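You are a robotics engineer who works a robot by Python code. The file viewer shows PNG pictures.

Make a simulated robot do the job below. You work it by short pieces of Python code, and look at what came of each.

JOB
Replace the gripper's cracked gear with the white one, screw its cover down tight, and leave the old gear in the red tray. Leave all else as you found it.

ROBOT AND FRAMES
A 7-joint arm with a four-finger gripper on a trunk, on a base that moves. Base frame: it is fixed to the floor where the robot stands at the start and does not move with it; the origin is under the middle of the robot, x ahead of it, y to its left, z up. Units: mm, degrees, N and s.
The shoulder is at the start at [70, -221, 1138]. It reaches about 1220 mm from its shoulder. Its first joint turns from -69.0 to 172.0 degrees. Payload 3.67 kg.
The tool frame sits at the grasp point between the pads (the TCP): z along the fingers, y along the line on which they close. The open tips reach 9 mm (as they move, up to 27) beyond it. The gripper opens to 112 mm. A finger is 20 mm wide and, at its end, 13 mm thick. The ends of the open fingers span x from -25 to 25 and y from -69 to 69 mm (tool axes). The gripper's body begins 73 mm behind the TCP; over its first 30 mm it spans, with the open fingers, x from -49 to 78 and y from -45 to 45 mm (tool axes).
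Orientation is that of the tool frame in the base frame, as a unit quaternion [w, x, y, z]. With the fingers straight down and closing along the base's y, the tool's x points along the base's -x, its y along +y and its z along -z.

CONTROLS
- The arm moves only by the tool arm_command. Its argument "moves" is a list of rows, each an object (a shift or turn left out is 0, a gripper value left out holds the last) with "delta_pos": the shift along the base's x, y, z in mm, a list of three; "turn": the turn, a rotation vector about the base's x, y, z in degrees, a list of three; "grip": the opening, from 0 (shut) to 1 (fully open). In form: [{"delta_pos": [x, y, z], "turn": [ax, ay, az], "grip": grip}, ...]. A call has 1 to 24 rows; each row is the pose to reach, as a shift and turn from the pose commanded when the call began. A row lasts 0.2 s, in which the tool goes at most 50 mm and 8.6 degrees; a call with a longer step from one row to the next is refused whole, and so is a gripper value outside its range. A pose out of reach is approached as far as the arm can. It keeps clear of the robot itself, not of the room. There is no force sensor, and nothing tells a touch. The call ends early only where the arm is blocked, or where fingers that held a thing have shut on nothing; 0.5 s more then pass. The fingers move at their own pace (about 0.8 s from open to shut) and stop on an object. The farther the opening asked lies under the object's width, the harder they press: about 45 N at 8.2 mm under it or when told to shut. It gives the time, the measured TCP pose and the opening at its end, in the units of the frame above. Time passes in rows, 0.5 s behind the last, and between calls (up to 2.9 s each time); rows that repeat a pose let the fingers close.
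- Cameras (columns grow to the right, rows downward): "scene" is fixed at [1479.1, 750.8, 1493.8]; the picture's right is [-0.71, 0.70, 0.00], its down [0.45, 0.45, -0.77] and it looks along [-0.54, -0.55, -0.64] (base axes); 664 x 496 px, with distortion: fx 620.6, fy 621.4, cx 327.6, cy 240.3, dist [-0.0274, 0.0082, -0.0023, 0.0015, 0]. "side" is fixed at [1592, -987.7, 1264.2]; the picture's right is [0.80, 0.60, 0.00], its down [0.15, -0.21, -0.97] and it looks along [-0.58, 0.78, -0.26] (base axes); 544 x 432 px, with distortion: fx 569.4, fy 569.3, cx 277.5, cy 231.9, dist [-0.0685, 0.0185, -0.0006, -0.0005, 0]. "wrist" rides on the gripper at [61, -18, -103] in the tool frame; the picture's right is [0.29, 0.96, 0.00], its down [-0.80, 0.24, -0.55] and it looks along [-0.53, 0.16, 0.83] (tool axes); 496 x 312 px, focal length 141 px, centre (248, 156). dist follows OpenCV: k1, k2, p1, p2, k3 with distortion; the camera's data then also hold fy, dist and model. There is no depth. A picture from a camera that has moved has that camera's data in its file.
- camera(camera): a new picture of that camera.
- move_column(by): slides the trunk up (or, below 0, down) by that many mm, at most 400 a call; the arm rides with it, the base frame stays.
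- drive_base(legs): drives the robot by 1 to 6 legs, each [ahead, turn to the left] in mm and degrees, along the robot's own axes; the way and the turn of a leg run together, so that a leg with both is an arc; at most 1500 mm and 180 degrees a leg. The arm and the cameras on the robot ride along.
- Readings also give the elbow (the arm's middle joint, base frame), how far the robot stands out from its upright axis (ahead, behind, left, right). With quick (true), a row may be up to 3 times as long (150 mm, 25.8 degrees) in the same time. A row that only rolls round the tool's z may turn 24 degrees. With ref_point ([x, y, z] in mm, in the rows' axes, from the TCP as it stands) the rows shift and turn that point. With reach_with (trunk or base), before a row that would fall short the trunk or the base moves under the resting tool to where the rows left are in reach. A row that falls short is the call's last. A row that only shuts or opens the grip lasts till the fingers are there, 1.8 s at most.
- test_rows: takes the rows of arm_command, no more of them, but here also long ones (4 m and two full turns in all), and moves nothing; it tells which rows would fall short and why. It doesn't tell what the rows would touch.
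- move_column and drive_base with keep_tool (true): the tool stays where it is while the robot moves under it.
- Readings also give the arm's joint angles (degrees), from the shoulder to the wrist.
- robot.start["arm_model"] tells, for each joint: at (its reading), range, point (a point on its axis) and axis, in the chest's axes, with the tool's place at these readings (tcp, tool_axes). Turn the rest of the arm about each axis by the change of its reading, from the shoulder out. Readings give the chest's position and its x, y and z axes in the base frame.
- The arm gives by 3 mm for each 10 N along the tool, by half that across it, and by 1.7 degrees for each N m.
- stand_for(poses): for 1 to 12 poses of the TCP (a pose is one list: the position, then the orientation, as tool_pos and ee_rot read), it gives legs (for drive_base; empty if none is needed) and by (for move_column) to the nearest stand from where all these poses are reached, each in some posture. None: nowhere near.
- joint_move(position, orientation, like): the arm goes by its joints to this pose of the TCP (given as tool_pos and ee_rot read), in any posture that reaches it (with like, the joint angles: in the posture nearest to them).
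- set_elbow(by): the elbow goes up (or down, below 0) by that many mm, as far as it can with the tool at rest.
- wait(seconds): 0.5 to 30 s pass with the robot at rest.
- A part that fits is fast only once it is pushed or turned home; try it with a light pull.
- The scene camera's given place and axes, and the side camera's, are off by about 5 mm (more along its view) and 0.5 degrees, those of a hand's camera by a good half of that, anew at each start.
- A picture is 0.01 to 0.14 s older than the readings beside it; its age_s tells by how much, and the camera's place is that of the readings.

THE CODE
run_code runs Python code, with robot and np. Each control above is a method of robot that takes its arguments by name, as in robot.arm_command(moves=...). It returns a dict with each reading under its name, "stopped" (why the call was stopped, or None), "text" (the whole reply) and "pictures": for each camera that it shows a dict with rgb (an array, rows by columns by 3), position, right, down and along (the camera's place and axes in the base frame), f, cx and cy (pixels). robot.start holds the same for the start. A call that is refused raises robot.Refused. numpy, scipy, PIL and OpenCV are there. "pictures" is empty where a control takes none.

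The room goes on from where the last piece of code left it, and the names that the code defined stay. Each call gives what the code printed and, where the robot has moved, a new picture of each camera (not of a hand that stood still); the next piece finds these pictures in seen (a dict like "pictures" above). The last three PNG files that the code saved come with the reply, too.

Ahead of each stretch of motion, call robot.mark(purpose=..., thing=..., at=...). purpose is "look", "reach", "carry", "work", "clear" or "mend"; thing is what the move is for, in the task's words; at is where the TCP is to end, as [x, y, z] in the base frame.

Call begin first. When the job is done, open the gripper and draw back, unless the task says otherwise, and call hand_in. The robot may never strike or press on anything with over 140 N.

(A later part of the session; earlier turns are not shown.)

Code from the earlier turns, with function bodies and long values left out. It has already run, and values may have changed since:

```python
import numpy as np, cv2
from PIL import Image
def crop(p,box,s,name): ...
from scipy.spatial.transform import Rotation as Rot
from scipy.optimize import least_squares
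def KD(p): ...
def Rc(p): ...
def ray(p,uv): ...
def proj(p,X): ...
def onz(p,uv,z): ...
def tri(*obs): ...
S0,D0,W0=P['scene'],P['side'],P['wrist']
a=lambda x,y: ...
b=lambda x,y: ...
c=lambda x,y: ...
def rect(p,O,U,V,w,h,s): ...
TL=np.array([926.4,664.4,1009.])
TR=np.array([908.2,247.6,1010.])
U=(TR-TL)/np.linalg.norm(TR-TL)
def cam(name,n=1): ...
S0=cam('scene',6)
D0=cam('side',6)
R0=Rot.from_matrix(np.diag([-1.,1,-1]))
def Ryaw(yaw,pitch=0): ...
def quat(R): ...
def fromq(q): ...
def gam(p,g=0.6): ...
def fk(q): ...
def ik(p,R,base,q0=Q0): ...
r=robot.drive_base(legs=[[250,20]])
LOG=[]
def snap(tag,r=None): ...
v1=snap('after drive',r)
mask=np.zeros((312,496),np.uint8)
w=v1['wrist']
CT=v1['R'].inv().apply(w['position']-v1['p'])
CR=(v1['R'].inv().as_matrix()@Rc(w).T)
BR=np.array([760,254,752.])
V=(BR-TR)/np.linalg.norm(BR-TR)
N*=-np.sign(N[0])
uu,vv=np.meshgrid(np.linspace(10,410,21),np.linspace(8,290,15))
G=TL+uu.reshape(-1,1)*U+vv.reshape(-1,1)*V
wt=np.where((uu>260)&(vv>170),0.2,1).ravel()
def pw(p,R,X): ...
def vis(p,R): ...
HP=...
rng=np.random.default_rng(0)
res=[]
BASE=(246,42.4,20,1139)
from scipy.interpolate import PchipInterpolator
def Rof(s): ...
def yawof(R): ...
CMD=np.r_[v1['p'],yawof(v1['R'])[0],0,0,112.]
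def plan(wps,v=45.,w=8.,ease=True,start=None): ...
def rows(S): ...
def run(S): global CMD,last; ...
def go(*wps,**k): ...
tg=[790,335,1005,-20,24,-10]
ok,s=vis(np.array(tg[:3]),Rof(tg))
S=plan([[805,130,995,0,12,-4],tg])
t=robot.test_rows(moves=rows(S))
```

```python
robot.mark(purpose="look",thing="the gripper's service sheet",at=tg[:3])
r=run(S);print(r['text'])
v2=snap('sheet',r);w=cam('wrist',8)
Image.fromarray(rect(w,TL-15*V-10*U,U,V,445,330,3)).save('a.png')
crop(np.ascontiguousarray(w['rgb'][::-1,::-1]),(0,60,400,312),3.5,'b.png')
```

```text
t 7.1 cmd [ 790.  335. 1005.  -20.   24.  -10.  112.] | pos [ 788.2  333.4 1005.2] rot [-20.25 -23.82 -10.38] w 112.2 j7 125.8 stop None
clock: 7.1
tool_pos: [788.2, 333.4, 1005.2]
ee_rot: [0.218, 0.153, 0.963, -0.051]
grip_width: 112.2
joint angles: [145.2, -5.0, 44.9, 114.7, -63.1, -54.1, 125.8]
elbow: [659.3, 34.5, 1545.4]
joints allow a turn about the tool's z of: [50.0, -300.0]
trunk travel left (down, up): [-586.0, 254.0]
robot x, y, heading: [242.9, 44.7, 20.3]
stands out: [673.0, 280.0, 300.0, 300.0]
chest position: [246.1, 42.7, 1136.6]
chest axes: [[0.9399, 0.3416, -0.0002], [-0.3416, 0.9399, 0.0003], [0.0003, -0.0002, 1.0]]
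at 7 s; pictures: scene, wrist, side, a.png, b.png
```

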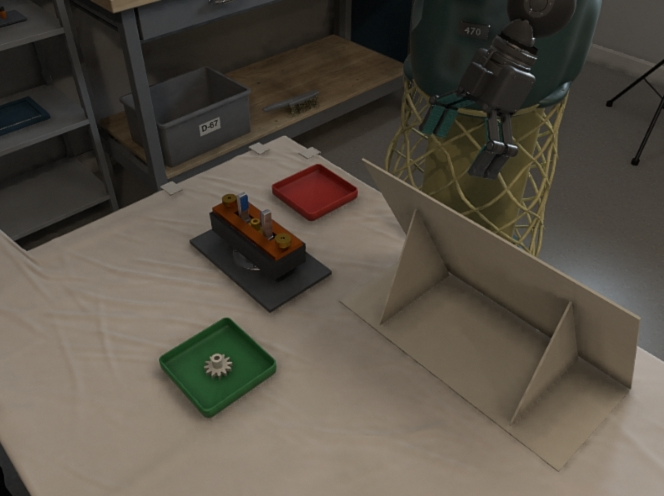

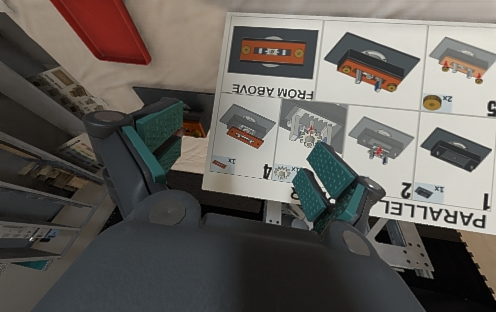

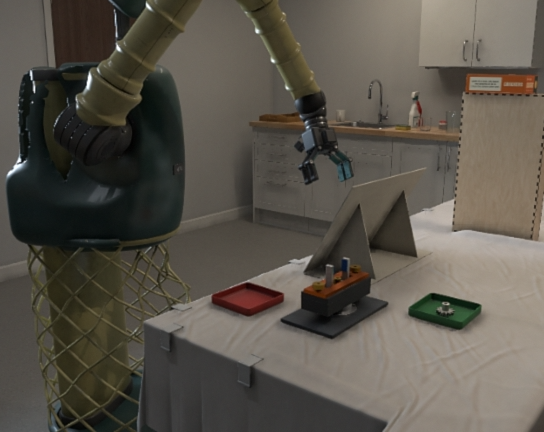

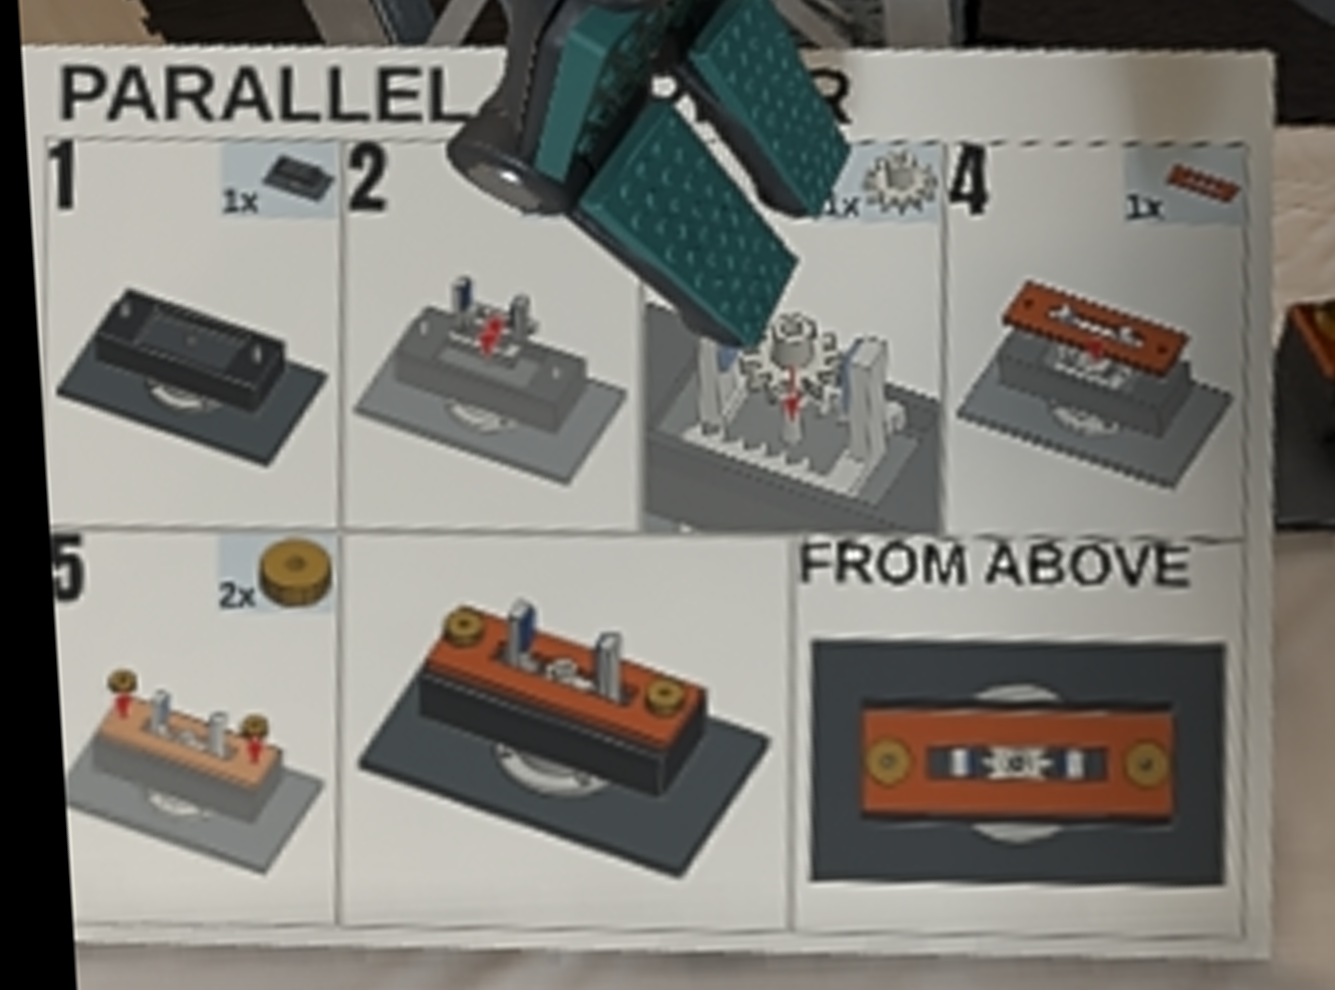

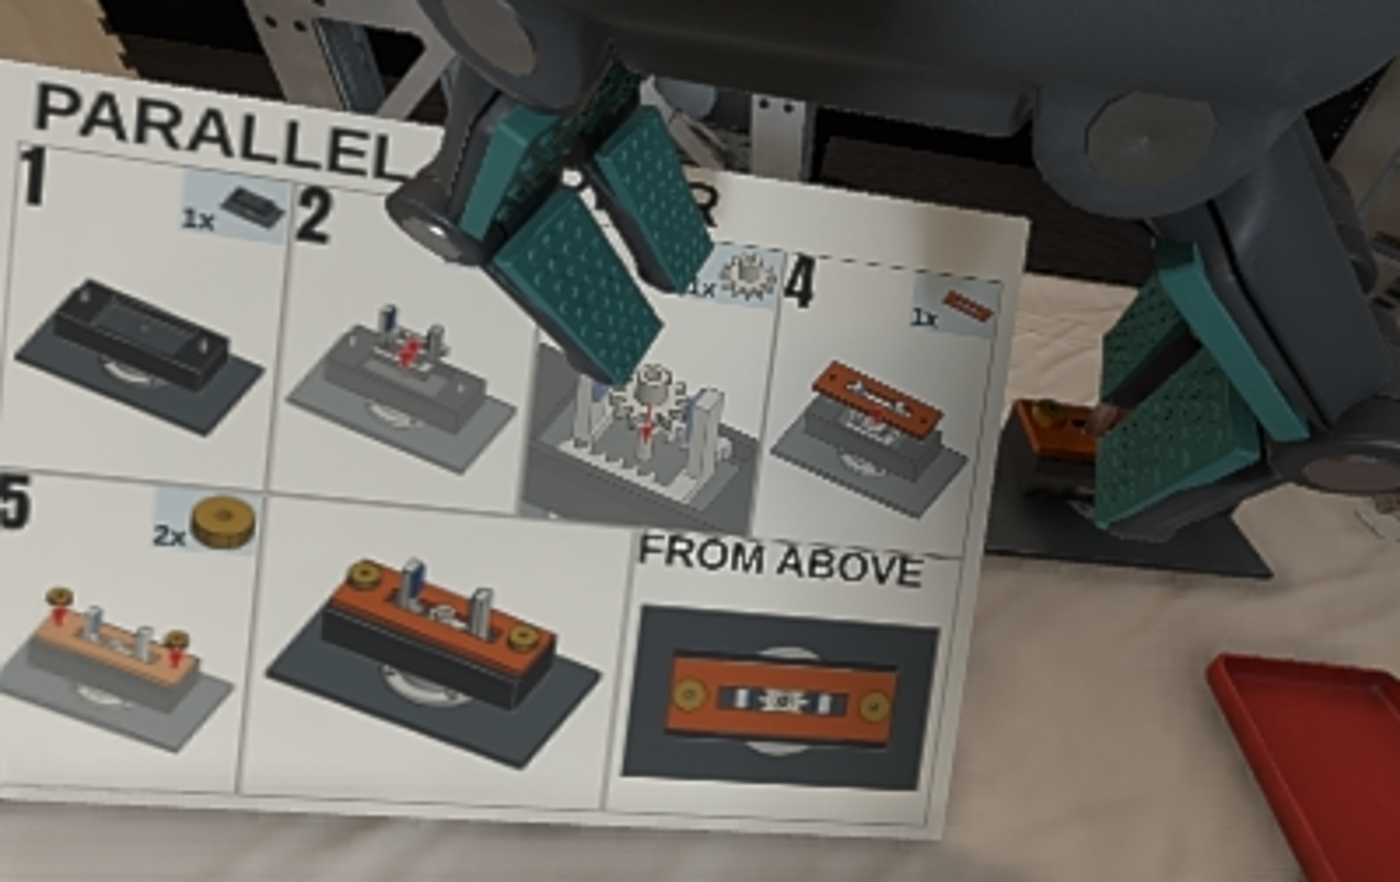

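```python
def tcp_from_cam(w):
    Rm=Rot.from_matrix(Rc(w).T@CR.T);return w['position']-Rm.apply([61,-18,-103]),Rm
for w_,p_ in [(W0,robot.start['tool_pos']),(v1['wrist'],v1['p']),(v2['wrist'],v2['p'])]:
    p,R=tcp_from_cam(w_);print(p,yawof(R),p_)
im=rect(w,TL-15*V-10*U,U,V,445,330,6)
A=im[1050:1850,60:1600];B=im[480:1080,60:1900]
out=np.zeros((1400,1840,3),np.uint8);out[:600]=B;out[600:,:1540]=A;Image.fromarray(out).save('a.png')
crop(gam(v1['side']),(270,140,360,260),8,'b.png')
crop(gam(v1['scene']),(150,50,270,170),8,'c.png')
```

```text
[ 663.18 -316.56  944.4 ] [ 0.03  0.06 -0.1 ] [661.8, -315.9, 944.5]
[977.34 -28.49 944.7 ] [20.04  0.   -0.  ] [978.  -27.6 946. ]
[ 789.46  333.3  1005.  ] [-20.17 -23.66 -10.4 ] [ 788.2  333.4 1005.2]
at 7 s; pictures: a.png, b.png, c.png
```

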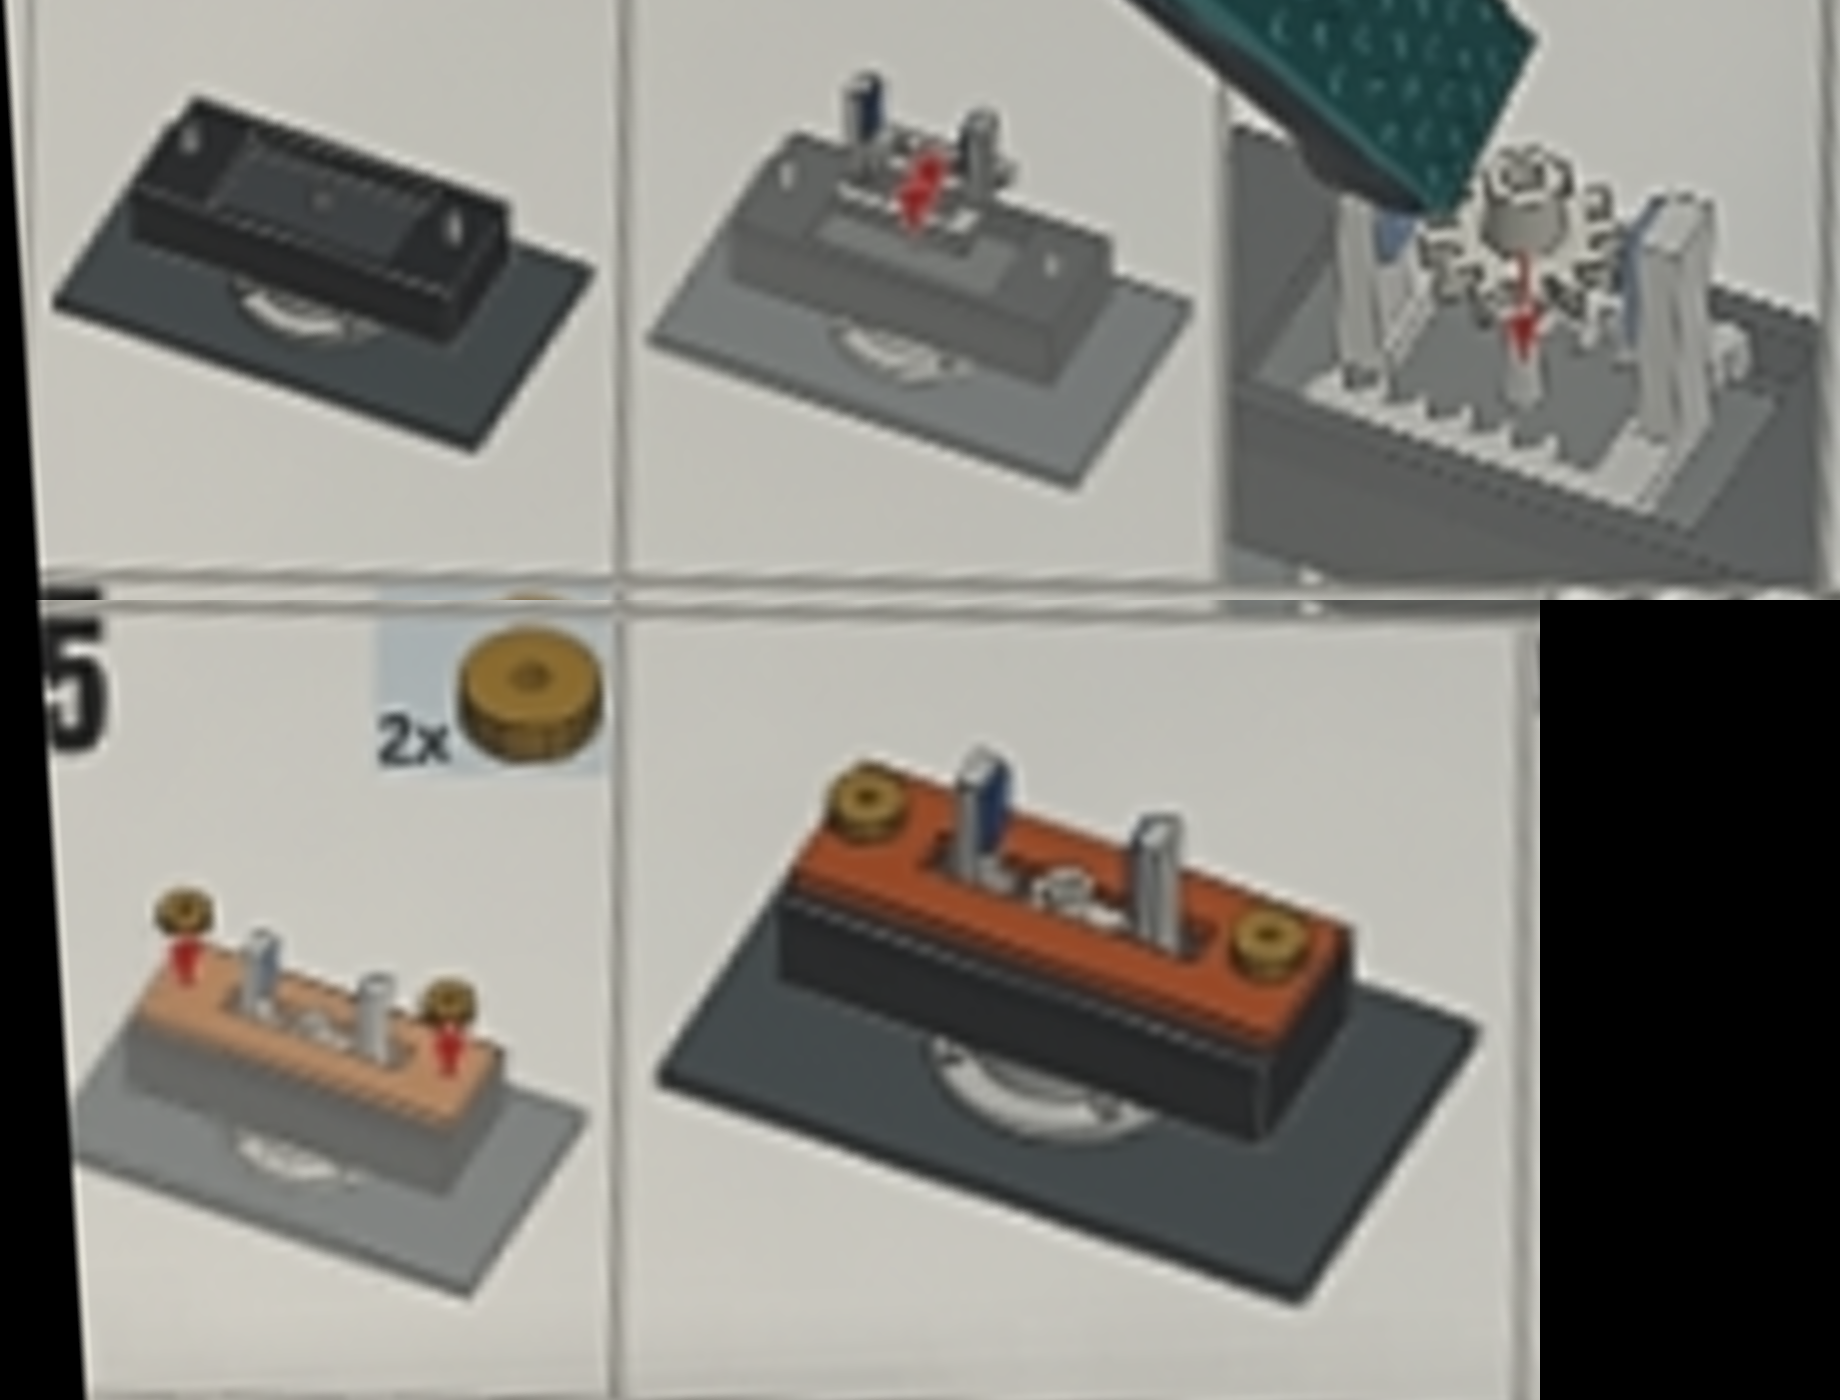

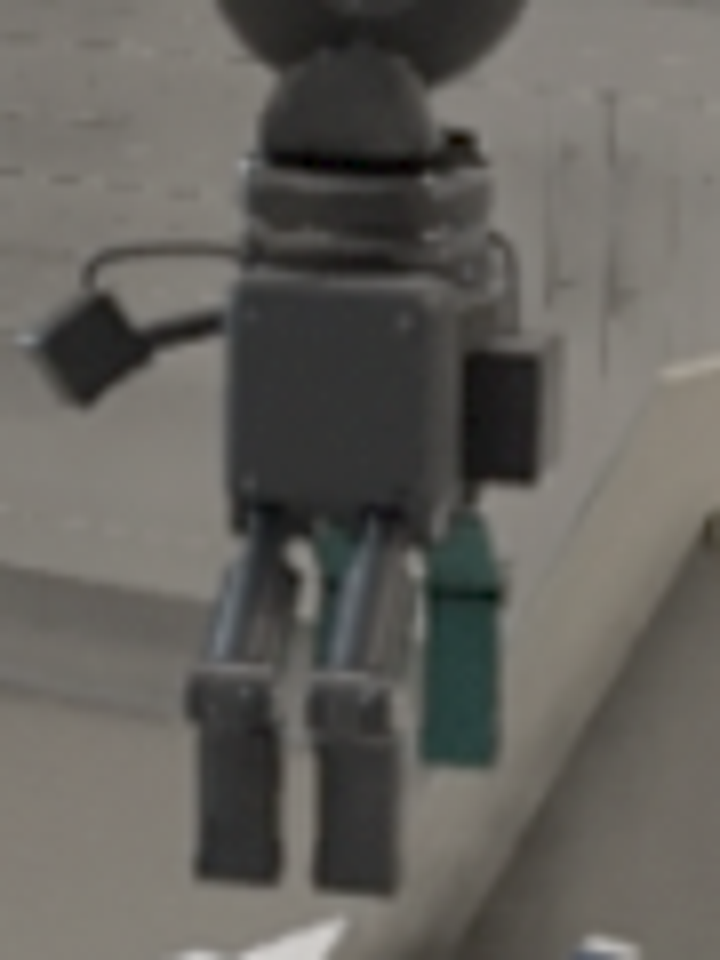

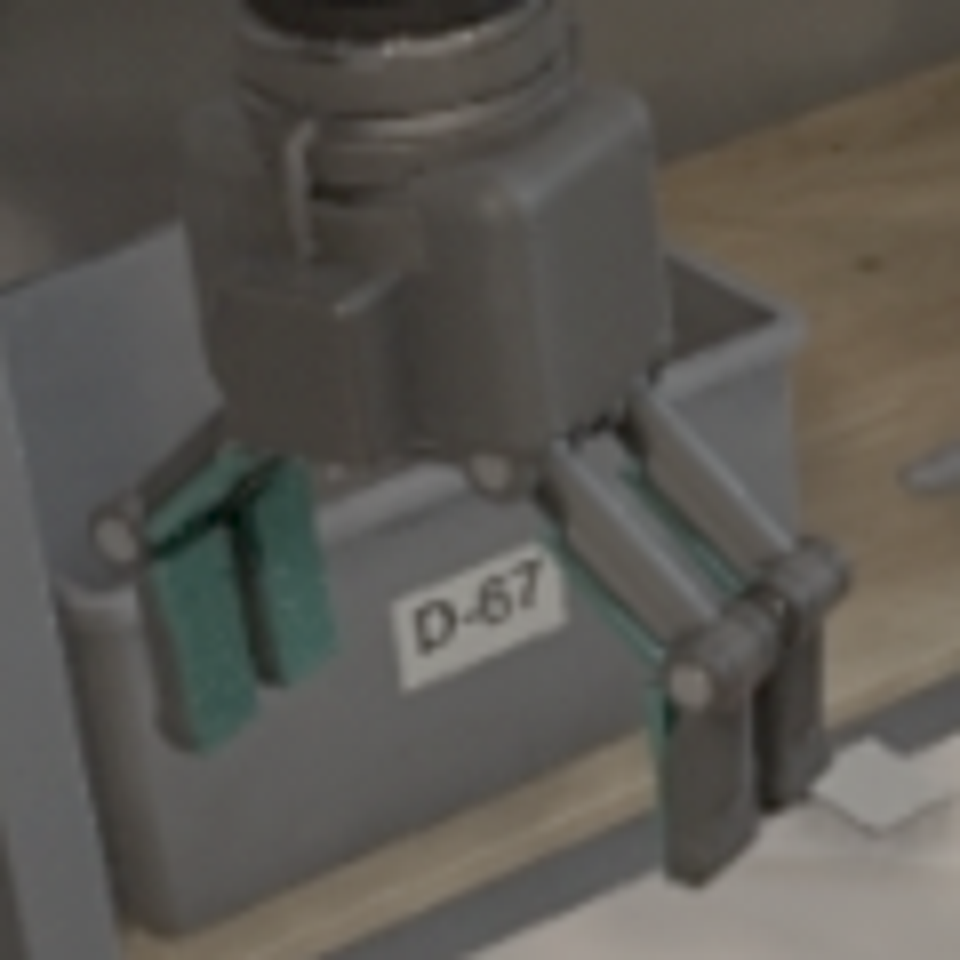

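```python
tg=[979,141,920,-92.5,0,0,46]
S=plan([[800,190,1000,-35,12,-5,85],[880,115,975,-65,3,-1,60],tg]);print(len(S))
cor=np.array([908,248]);print([round(float(np.linalg.norm(s[:2]-cor))) for s in S])
t=robot.test_rows(moves=rows(S));print(t['text'])
if 'every row' in t['text']:
    robot.mark(purpose="reach",thing="left thumb nut of the cover",at=[979,141,862])
    r=run(S);print(r['text']);v3=snap('hover B',r);p,R=tcp_from_cam(v3['wrist']);print(p,yawof(R))
    crop(gam(v3['wrist']),(130,20,370,240),5,'a.png')
```

```text
12
[135, 118, 115, 124, 130, 134, 137, 136, 132, 129, 128, 128]
every row is in reach
t 10.0 cmd [979.  141.  920.  -92.5   0.   -0.   46. ] | pos [977.6 140.  917.7] rot [-92.59   0.08   0.08] w 47.2 j7 154.4 stop None
clock: 10.0
tool_pos: [977.6, 140.0, 917.7]
ee_rot: [-0.001, 0.723, 0.691, 0.0]
grip_width: 47.2
joint angles: [135.4, 18.6, 24.0, 107.1, -45.4, -43.7, 154.4]
elbow: [791.4, -157.0, 1470.7]
joints allow a turn about the tool's z of: [70.0, -340.0]
trunk travel left (down, up): [-586.0, 254.0]
robot x, y, heading: [242.9, 44.7, 20.3]
stands out: [791.0, 280.0, 300.0, 460.0]
chest position: [246.2, 42.3, 1138.6]
chest axes: [[0.9399, 0.3415, 0.0], [-0.3415, 0.9399, 0.0004], [0.0001, -0.0004, 1.0]]
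[977.97 140.81 917.91] [-92.52   0.24   0.02]
at 10 s; pictures: scene, wrist, side, a.png
```

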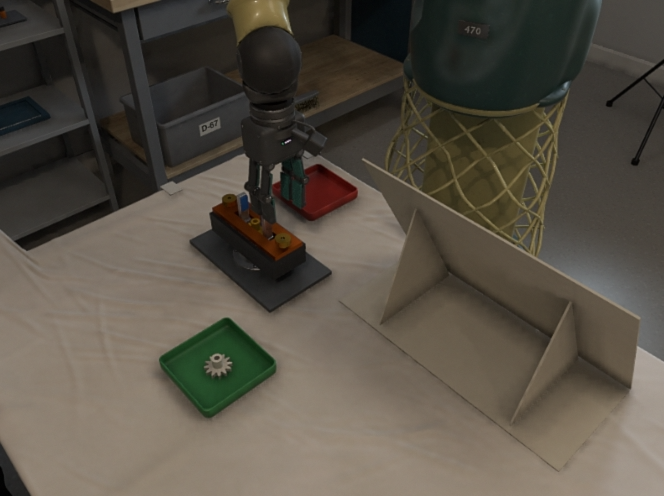

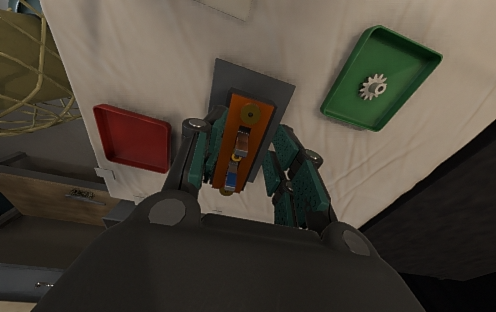

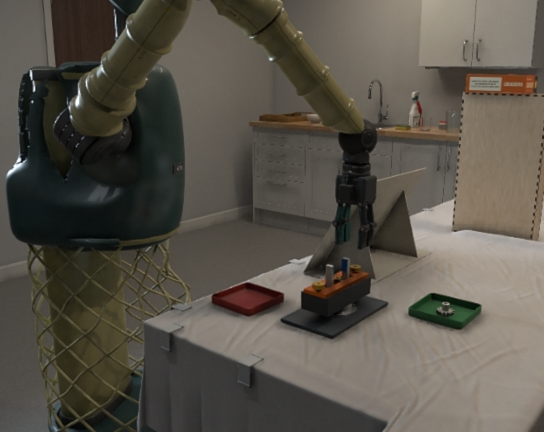

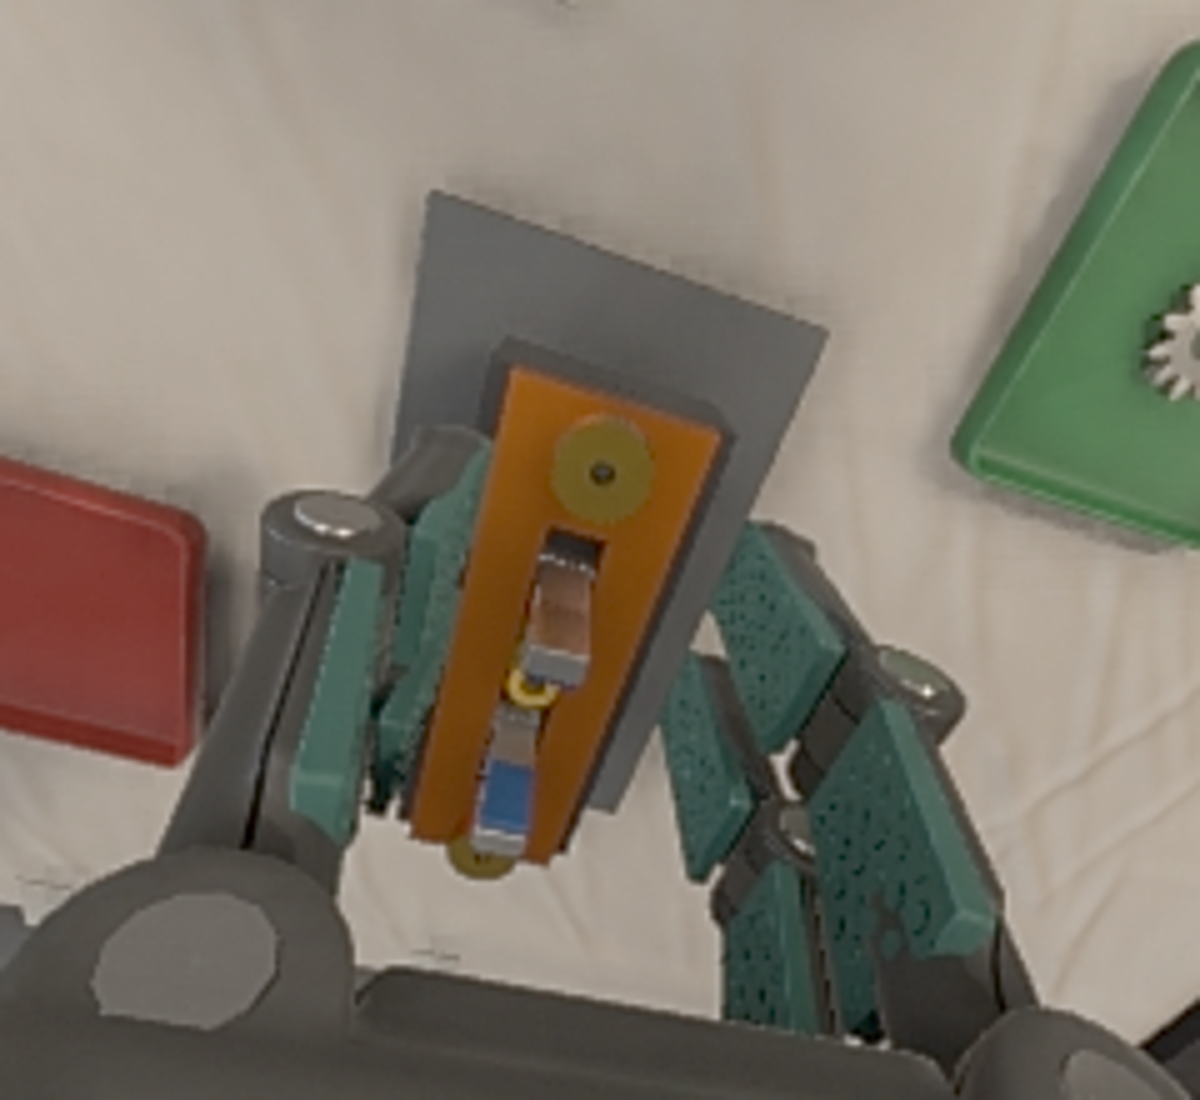

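```python
def sheet(items,name,cols=2):
    ims=[]
    for p,box,s in items:
        im=Image.fromarray(gam(p) if isinstance(p,dict) else p).crop(box);ims.append(im.resize((im.width*s,im.height*s),Image.BICUBIC))
    w=max(i.width for i in ims);h=max(i.height for i in ims);n=-(-len(ims)//cols)
    o=Image.new('RGB',(w*min(cols,len(ims)),h*n))
    for i,im in enumerate(ims): o.paste(im,(i%cols*w,i//cols*h))
    o.save(name)
crop(gam(v1['wrist']),(210,50,390,260),6,'a.png')
sheet([(v3['side'],(325,185,385,265),10),(v3['scene'],(243,150,313,230),10)],'b.png')
sheet([(W0,(80,90,200,230),6),(W0,(280,130,400,270),6)],'c.png')
```

```text
at 10 s; pictures: a.png, b.png, c.png
```

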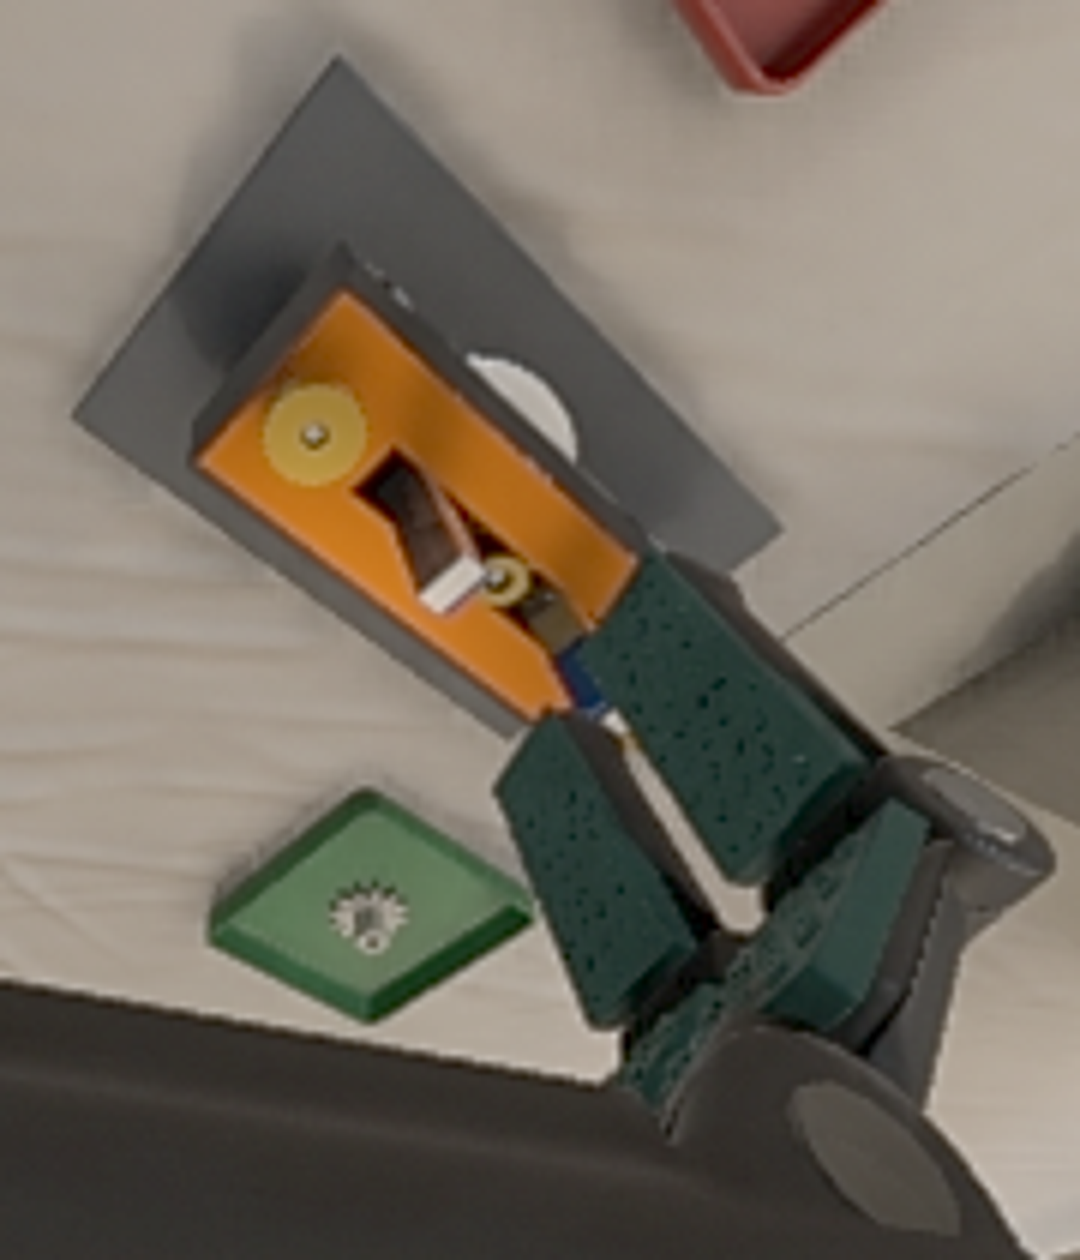

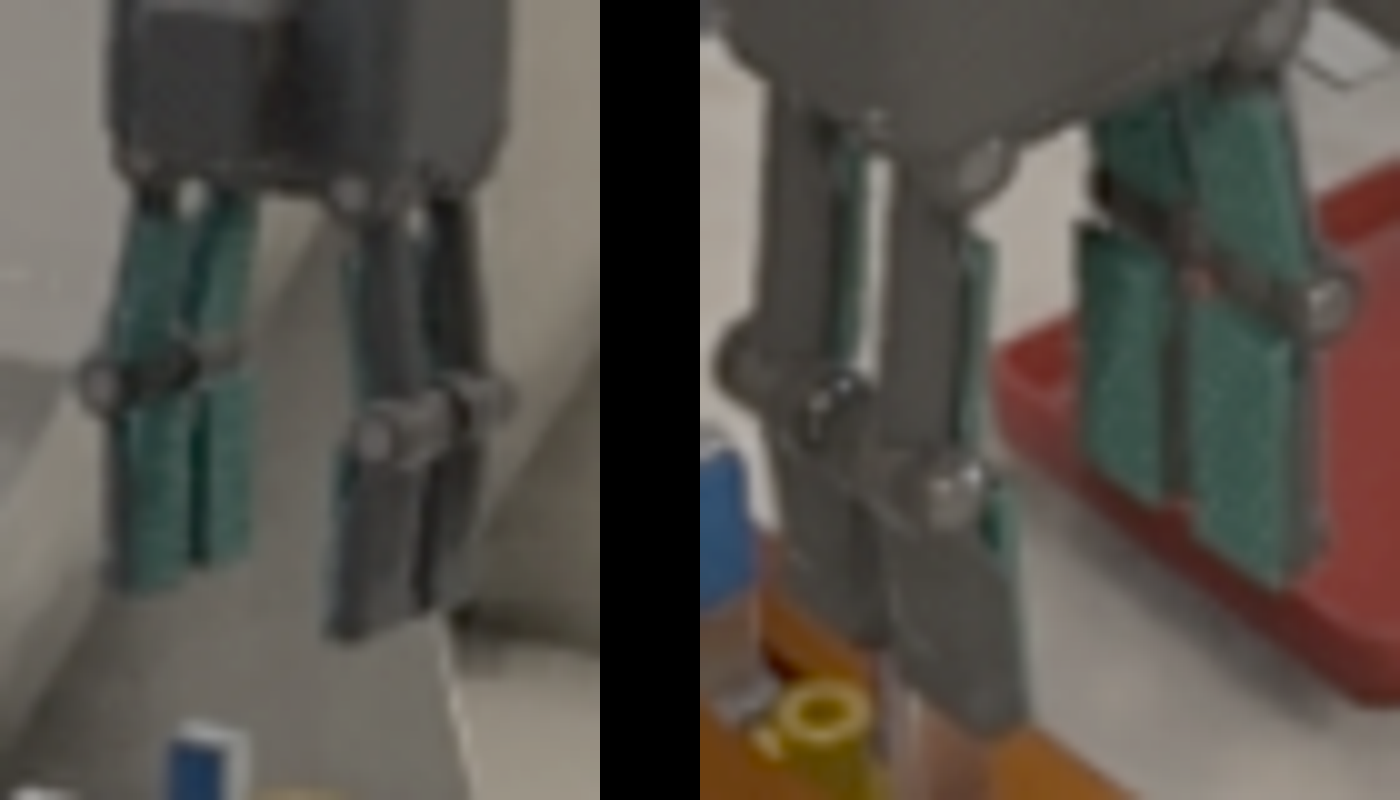

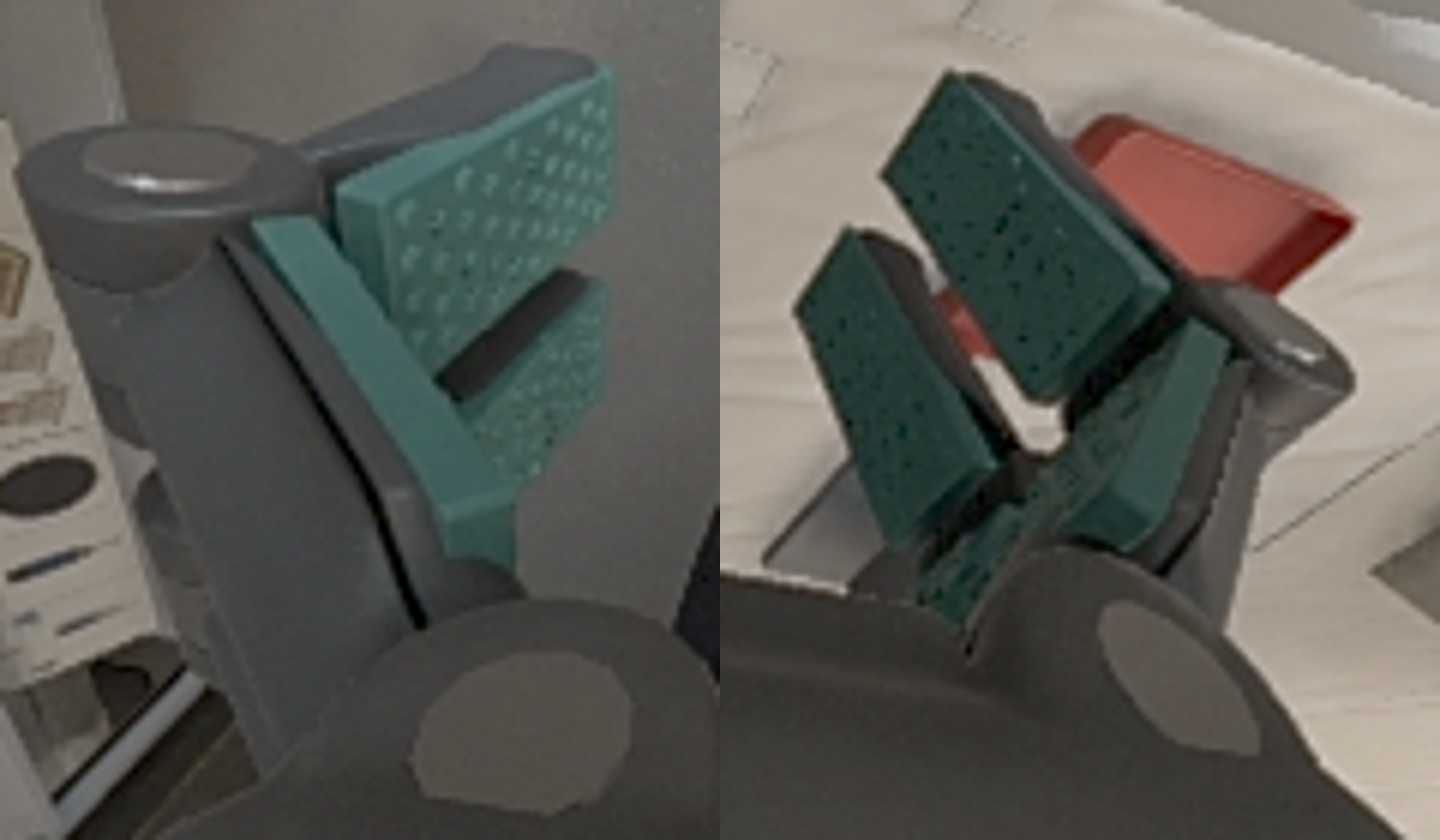

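```python
def Cc(x0,y0,s,off=0,offy=0): return lambda x,y:np.array((x0+(x-off+.5)/s-.5,y0+(y-offy+.5)/s-.5))
v0=dict(scene=S0,side=D0,wrist=W0,p=np.array(robot.start['tool_pos']),R=fromq(robot.start['ee_rot']),w=112.2,tag='start')
# nominal mount from all readings
CR=Rot.from_matrix([v['R'].inv().as_matrix()@Rc(v['wrist']).T for v in (v0,v1,v2,v3)]).mean().as_matrix()
PAR=dict(x0=(976,50),y0=(66,50),psi=(-2.4,5),zp=(756,20),zc=(828,20),zn=(844,20),zh=(836,20),zj=(874,20),pa=(70,10),pl=(120,10),ca=(28,10),cl=(90,10),nl=(75,10),jl=(33,10),sa=(10,5),sl=(52,10),
 wx=(1177,20),wy=(213,20),wz=(774,20),kx=(26,3),ky=(10,5),kz=(42,10),t112=(9,.7),t47=(25,5),fo=(24.6,.5),fi=(5,1))
for c,sp,sr in (('scene',6,.5),('side',6,.5),('wrist',3,.3)):
    for i in range(3): PAR[f'{c}p{i}']=(0,sp);PAR[f'{c}r{i}']=(0,sr)
VIEWS={}
def addview(n,v):
    VIEWS[n]=v;p,R=tcp_from_cam(v['wrist']);v['pm']=(p+v['p'])/2;v['Rm']=Rot.from_quat([R.as_quat(),v['R'].as_quat()]).mean()
    for i in range(3): PAR[f'{n}p{i}']=(0,.5);PAR[f'{n}r{i}']=(0,.08)
for n,v in (('v0',v0),('v1',v1),('v3',v3)): addview(n,v)
g3=lambda q,n:np.array([q.get(n+'0',0),q.get(n+'1',0),q.get(n+'2',0)],float)
def toolpose(q,n): v=VIEWS[n];return v['pm']+g3(q,n+'p'),Rot.from_rotvec(g3(q,n+'r'),degrees=True)*v['Rm']
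def camof(q,n,c):
    d=dict(VIEWS[n][c]);dR=Rot.from_rotvec(g3(q,c+'r'),degrees=True).as_matrix()
    if c=='wrist':
        p,R=toolpose(q,n);d['position']=p+R.apply(np.array([61,-18,-103])+g3(q,'wristp'));M=(R.as_matrix()@dR@CR).T
    else: d['position']=d['position']+g3(q,c+'p');M=(dR@Rc(d).T).T
    d['right'],d['down'],d['along']=M;return d
def dev(q,a,l,z):
    s,c=np.sin(np.radians(q['psi'])),np.cos(np.radians(q['psi']));return np.array([q['x0']+c*a-s*l,q['y0']+s*a+c*l,z])
def point(q,n,k):
    t=k[0]
    if t=='plate': return dev(q,k[1]*q['pa'],k[2]*q['pl'],q['zp'])
    if t=='cov': return dev(q,k[1]*q['ca'],k[2]*q['cl'],q['zc'])
    if t=='slot': return dev(q,k[1]*q['sa'],k[2]*q['sl'],q['zc'])
    if t=='nut': return dev(q,0,k[1]*q['nl'],q['zn'])
    if t=='jaw': return dev(q,0,k[1]*q['jl'],q['zj'])
    if t=='hub': return dev(q,0,0,q['zh'])
    if t=='white': return np.array([q['wx'],q['wy'],q['wz']])
    if t=='fn': return k[1](q)
    p,R=toolpose(q,n);w=VIEWS[n]['w'];tz=q['t%d'%int(w)]
    if t=='kn': return p+R.apply([k[1]*q['kx'],k[2]*(w/2+q['ky']),tz-q['kz']])
    if t=='to': return p+R.apply([k[1]*q['fo'],k[2]*w/2,tz])
    if t=='ti': return p+R.apply([k[1]*q['fi'],k[2]*w/2,tz])
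OBS=[]
def ob(n,c,f,d,sg=.35):
    for k,xy in d.items(): OBS.append((n,c,k,f(*xy),sg))
ob('v0','scene',Cc(200,185,9),{('nut',-1):(264,116),('nut',1):(746,476),('hub',):(497,323),('jaw',-1):(370,85),('jaw',1):(595,238),('cov',1,-1):(113,208),('cov',1,1):(685,662),('cov',-1,1):(922,520)})
ob('v0','scene',Cc(180,170,6),{('plate',1,-1):(60,424),('plate',1,1):(541,843),('plate',-1,1):(908,607)})
ob('v0','scene',Cc(150,305,7),{('white',):(467,370)})
ob('v0','side',Cc(400,280,10),{('white',):(459,235)})
ob('v0','side',Cc(295,250,12),{('nut',-1):(284,399),('nut',1):(724,197),('hub',):(510,335),('jaw',-1):(417,187),('jaw',1):(615,97),('cov',1,-1):(372,542),('cov',-1,-1):(108,474),('cov',1,1):(888,284)})
ob('v0','side',Cc(270,240,8),{('plate',-1,-1):(87,630),('plate',1,-1):(500,770),('plate',1,1):(944,500)})
ob('v1','wrist',Cc(210,50,6),{('plate',-1,-1):(338,57),('plate',1,-1):(73,415),('plate',-1,1):(783,529),('cov',-1,-1):(344,289),('cov',1,-1):(196,462),('nut',-1):(315,434),('white',):(371,941),('hub',):(504,580),('slot',-1,-1):(396,444),('slot',1,-1):(354,489)})
ob('v3','wrist',Cc(130,20,5),{('plate',-1,1):(431,190),('plate',1,1):(830,331),('plate',1,-1):(612,812),('cov',-1,1):(513,365),('cov',1,1):(723,433),('cov',-1,-1):(411,836),('cov',1,-1):(547,863),('nut',1):(603,471),('hub',):(532,685),('slot',-1,1):(549,527),('slot',1,1):(607,541),
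 ('to',1,1):(748,520),('ti',1,1):(710,605),('ti',-1,1):(690,651),('to',-1,1):(660,720),('kn',1,-1):(338,517),('kn',1,1):(910,677)})
ob('v0','wrist',Cc(80,90,6),{('to',1,-1):(613,66),('ti',1,-1):(615,212),('ti',-1,-1):(607,280),('to',-1,-1):(606,392),('kn',1,-1):(170,163)},.5)
ob('v0','wrist',Cc(280,130,6,720),{('to',1,1):(948,71),('ti',1,1):(880,176),('ti',-1,1):(848,226),('to',-1,1):(793,311),('kn',1,1):(1277,325)},.5)
ob('v3','side',Cc(325,185,10),{('kn',-1,-1):(100,382),('kn',-1,1):(374,438)})
ob('v3','scene',Cc(243,150,10,700),{('kn',1,1):(952,495),('kn',1,-1):(1330,300),('to',1,-1):(1280,590)})
ob('v1','scene',Cc(150,50,8),{('kn',-1,-1):(117,540),('kn',-1,1):(690,686),('to',-1,-1):(200,752)})
ob('v0','side',Cc(40,120,6),{('kn',-1,-1):(243,682),('kn',-1,1):(590,595)})
def solve(show=True):
    global Q
    ks=list(PAR);m=np.array([PAR[k][0] for k in ks],float);sg=np.array([PAR[k][1] for k in ks],float)
    def f(x):
        q=dict(zip(ks,x));cs={};out=[]
        for n,c,k,uv,s in OBS:
            if (n,c) not in cs: cs[n,c]=camof(q,n,c)
            out.append((proj(cs[n,c],point(q,n,k))-uv)/s)
        return np.r_[np.ravel(out),(x-m)/sg]
    x0=np.array([Q.get(k,PAR[k][0]) for k in ks],float) if 'Q' in globals() else m
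    s=least_squares(f,x0,loss='soft_l1',f_scale=2,max_nfev=12);Q=dict(zip(ks,s.x));sd=np.sqrt(np.diag(np.linalg.inv(s.jac.T@s.jac)))
    if show:
        print(', '.join(f'{k}={Q[k]:.2f}±{e:.2f}' for k,e in zip(ks,sd) if not(k[0]=='v' and 'r' in k)))
        R_=s.fun[:2*len(OBS)].reshape(-1,2);print('rms',np.sqrt((R_**2).mean()))
        for o,e in zip(OBS,R_):
            if np.abs(e).max()>2.2: print(o[:3],e)
solve()
```

```text
x0=976.68±0.48, y0=73.51±1.29, psi=-2.46±0.15, zp=755.12±2.38, zc=825.86±2.28, zn=843.44±2.28, zh=835.46±2.30, zj=873.74±2.25, pa=67.80±0.32, pl=119.07±0.46, ca=28.52±0.23, cl=90.40±0.43, nl=75.04±0.47, jl=33.32±0.58, sa=8.71±0.29, sl=51.85±0.57, wx=1177.82±2.22, wy=214.20±2.83, wz=773.23±2.73, kx=23.35±0.54, ky=13.99±0.37, kz=48.09±0.55, t112=5.02±2.04, t47=22.24±2.07, fo=24.43±0.21, fi=5.69±0.23, scenep0=-0.35±3.57, scener0=0.21±0.17, scenep1=-0.36±3.69, scener1=-0.26±0.19, scenep2=-0.26±3.91, scener2=-0.26±0.18, sidep0=-0.16±4.18, sider0=0.20±0.14, sidep1=0.27±2.94, sider1=-0.20±0.19, sidep2=-0.16±4.11, sider2=-0.03±0.18, wristp0=0.67±0.53, wristr0=-0.31±0.17, wristp1=0.26±0.46, wristr1=-0.56±0.24, wristp2=2.52±2.05, wristr2=-0.22±0.14, v0p0=-0.19±0.51, v0p1=-0.07±0.49, v0p2=0.46±0.55, v1p0=-0.60±0.52, v1p1=-2.08±1.25, v1p2=0.66±0.60, v3p0=0.06±0.45, v3p1=-2.65±1.47, v3p2=2.24±0.88
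rms 2.8016008027661554
('v0', 'scene', ('white',)) [-2.99 -7.81]
('v0', 'side', ('white',)) [-5.94  2.03]
('v1', 'wrist', ('cov', 1, -1)) [ 3.31 -0.77]
('v1', 'wrist', ('nut', -1)) [2.45 3.26]
('v1', 'wrist', ('white',)) [-1.06 -3.69]
('v1', 'wrist', ('hub',)) [1.07 2.92]
('v3', 'wrist', ('plate', -1, 1)) [ 0.48 -4.32]
('v3', 'wrist', ('plate', 1, 1)) [-0.97 -4.  ]
('v3', 'wrist', ('cov', -1, 1)) [ 0.66 -4.29]
('v3', 'wrist', ('cov', 1, 1)) [-0.99 -4.98]
('v3', 'wrist', ('cov', 1, -1)) [0.81 2.92]
('v3', 'wrist', ('slot', -1, 1)) [ 0.68 -5.04]
('v3', 'wrist', ('slot', 1, 1)) [ 0.39 -3.61]
('v3', 'wrist', ('to', -1, 1)) [-2.21  1.66]
('v3', 'wrist', ('kn', 1, -1)) [-9.27 10.82]
('v3', 'wrist', ('kn', 1, 1)) [0.72 9.78]
('v0', 'wrist', ('ti', 1, -1)) [-3.3   0.73]
('v0', 'wrist', ('ti', -1, -1)) [-1.54  2.93]
('v0', 'wrist', ('to', -1, -1)) [-2.5   1.29]
('v0', 'wrist', ('kn', 1, -1)) [-10.72   9.78]
('v0', 'wrist', ('kn', 1, 1)) [-1.55  9.27]
('v3', 'side', ('kn', -1, -1)) [-0.29  2.64]
('v3', 'scene', ('kn', 1, 1)) [-5.53 -0.43]
('v3', 'scene', ('kn', 1, -1)) [-4.25 -0.83]
('v3', 'scene', ('to', 1, -1)) [-4.69 -0.89]
('v1', 'scene', ('to', -1, -1)) [1.45 2.71]
at 10 s; pictures: none, as the robot has not moved
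```

```python
def solve(show=True,only=None):
    global Q
    ks=list(PAR);m=np.array([PAR[k][0] for k in ks],float);sg=np.array([PAR[k][1] for k in ks],float)
    def f(x):
        q=dict(zip(ks,x));cs={};out=[]
        for n,c,k,uv,s in OBS:
            if (n,c) not in cs: cs[n,c]=camof(q,n,c)
            out.append((proj(cs[n,c],point(q,n,k))-uv)/s)
        return np.r_[np.ravel(out),(x-m)/sg]
    x=np.array([Q.get(k,PAR[k][0]) for k in ks],float)
    for it in range(12):
        e=f(x)
        if it in(0,3): J=np.array([(f(x+1e-3*d)-e)/1e-3 for d in np.eye(len(x))]).T
        wv=1/np.sqrt(1+(e/2)**2) if it>1 else np.ones(len(e));H=J.T@(J*wv[:,None]);x=x-np.linalg.solve(H,J.T@(wv*e))
    e=f(x);Q=dict(zip(ks,x));sd=np.sqrt(np.diag(np.linalg.inv(H)))
    if show:
        print(', '.join(f'{k}={Q[k]:.2f}±{s:.2f}' for k,s in zip(ks,sd) if not(k[0]=='v' and 'r' in k)))
        R_=e[:2*len(OBS)].reshape(-1,2);print('rms',np.sqrt((R_**2).mean()))
        for o,s in zip(OBS,R_):
            if np.abs(s).max()>2.2: print(o[:3],s)
Q={};solve()
```

```text
x0=977.00±0.41, y0=73.50±0.41, psi=-2.46±0.12, zp=748.04±1.02, zc=819.18±0.94, zn=835.89±0.97, zh=827.71±1.00, zj=866.31±0.96, pa=68.67±0.26, pl=118.99±0.32, ca=28.88±0.20, cl=90.10±0.28, nl=75.22±0.34, jl=33.71±0.50, sa=8.71±0.28, sl=50.61±0.36, wx=1180.98±0.80, wy=219.92±0.92, wz=766.49±1.20, kx=24.87±0.26, ky=13.19±0.21, kz=47.89±0.33, t112=8.67±0.68, t47=25.81±0.74, fo=24.46±0.18, fi=5.33±0.18, scenep0=-0.37±2.73, scener0=0.38±0.14, scenep1=-0.85±2.46, scener1=-0.43±0.15, scenep2=-2.57±2.87, scener2=-0.31±0.14, sidep0=0.86±3.81, sider0=-0.07±0.12, sidep1=1.67±2.45, sider1=-0.26±0.16, sidep2=-1.00±3.66, sider2=-0.02±0.17, wristp0=-0.38±0.31, wristr0=-0.27±0.11, wristp1=-0.15±0.29, wristr1=-0.06±0.12, wristp2=4.47±0.73,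 wristr2=-0.32±0.09, v0p0=0.08±0.49, v0p1=0.08±0.49, v0p2=-0.00±0.47, v1p0=-0.21±0.42, v1p1=0.03±0.43, v1p2=-0.48±0.43, v3p0=0.12±0.42, v3p1=-0.12±0.45, v3p2=0.57±0.43
rms 0.818832009092406
('v1', 'wrist', ('cov', 1, -1)) [ 2.44 -2.02]
('v3', 'scene', ('to', 1, -1)) [-2.39 -1.49]
('v1', 'scene', ('to', -1, -1)) [2.22 0.15]
at 10 s; pictures: none, as the robot has not moved
```

```python
def grid(im,x0,y0,s,step=10,sx=1,sy=1):
    im=np.ascontiguousarray(im);o=im.copy();h,w=im.shape[:2]
    for v in np.arange(-2000,2000,step):
        u=int(round((v-x0)*sx*s))
        if 0<=u<w: cv2.line(o,(u,0),(u,h),(0,255,255),1);cv2.putText(im,str(v),(u+2,12),0,.4,(255,255,255),1);cv2.putText(o,str(v),(u+2,12),0,.4,(255,255,255),1)
        u=int(round((v-y0)*sy*s))
        if 0<=u<h: cv2.line(o,(0,u),(w,u),(0,255,255),1);cv2.putText(im,str(v),(2,u-2),0,.4,(255,255,255),1);cv2.putText(o,str(v),(2,u-2),0,.4,(255,255,255),1)
    return cv2.addWeighted(im,.7,o,.3,0)
def toolcam(w):
    d=dict(w);d['position']=np.array([61,-18,-103])+g3(Q,'wristp');d['right'],d['down'],d['along']=(Rot.from_rotvec(g3(Q,'wristr'),degrees=True).as_matrix()@CR).T;d['rgb']=gam(w);return d
def gcam(n,c): d=camof(Q,n,c);d['rgb']=gam(d);return d
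def top(n,c,z,a0,l0,w,h,s=8,step=10):
    # picture: columns = l (along), rows = a (across)
    O=dev(Q,a0,l0,z);return grid(rect(gcam(n,c),O,dev(Q,a0,l0+1,z)-O,dev(Q,a0+1,l0,z)-O,w,h,s),l0,a0,s,step)
A=grid(rect(toolcam(W0),[24.5,-90,-55],[0,1,0],[0,0,1],45,70,10),-90,-55,10,5)
B=grid(rect(toolcam(v3['wrist']),[24.5,-55,-38],[0,1,0],[0,0,1],45,70,10),-55,-38,10,5)
C=grid(rect(toolcam(v3['wrist']),[24.5,10,-38],[0,1,0],[0,0,1],45,70,10),10,-38,10,5)
Image.fromarray(np.hstack([A,B,C])).save('a.png')
Image.fromarray(np.vstack([top('v3','wrist',Q['zj'],-20,-55,150,40),top('v1','wrist',Q['zj'],-20,-55,150,40),top('v3','wrist',Q['zn'],-20,-55,150,40),top('v1','wrist',Q['zn'],-20,-95,150,40)])).save('b.png')
```

```text
at 10 s; pictures: a.png, b.png
```

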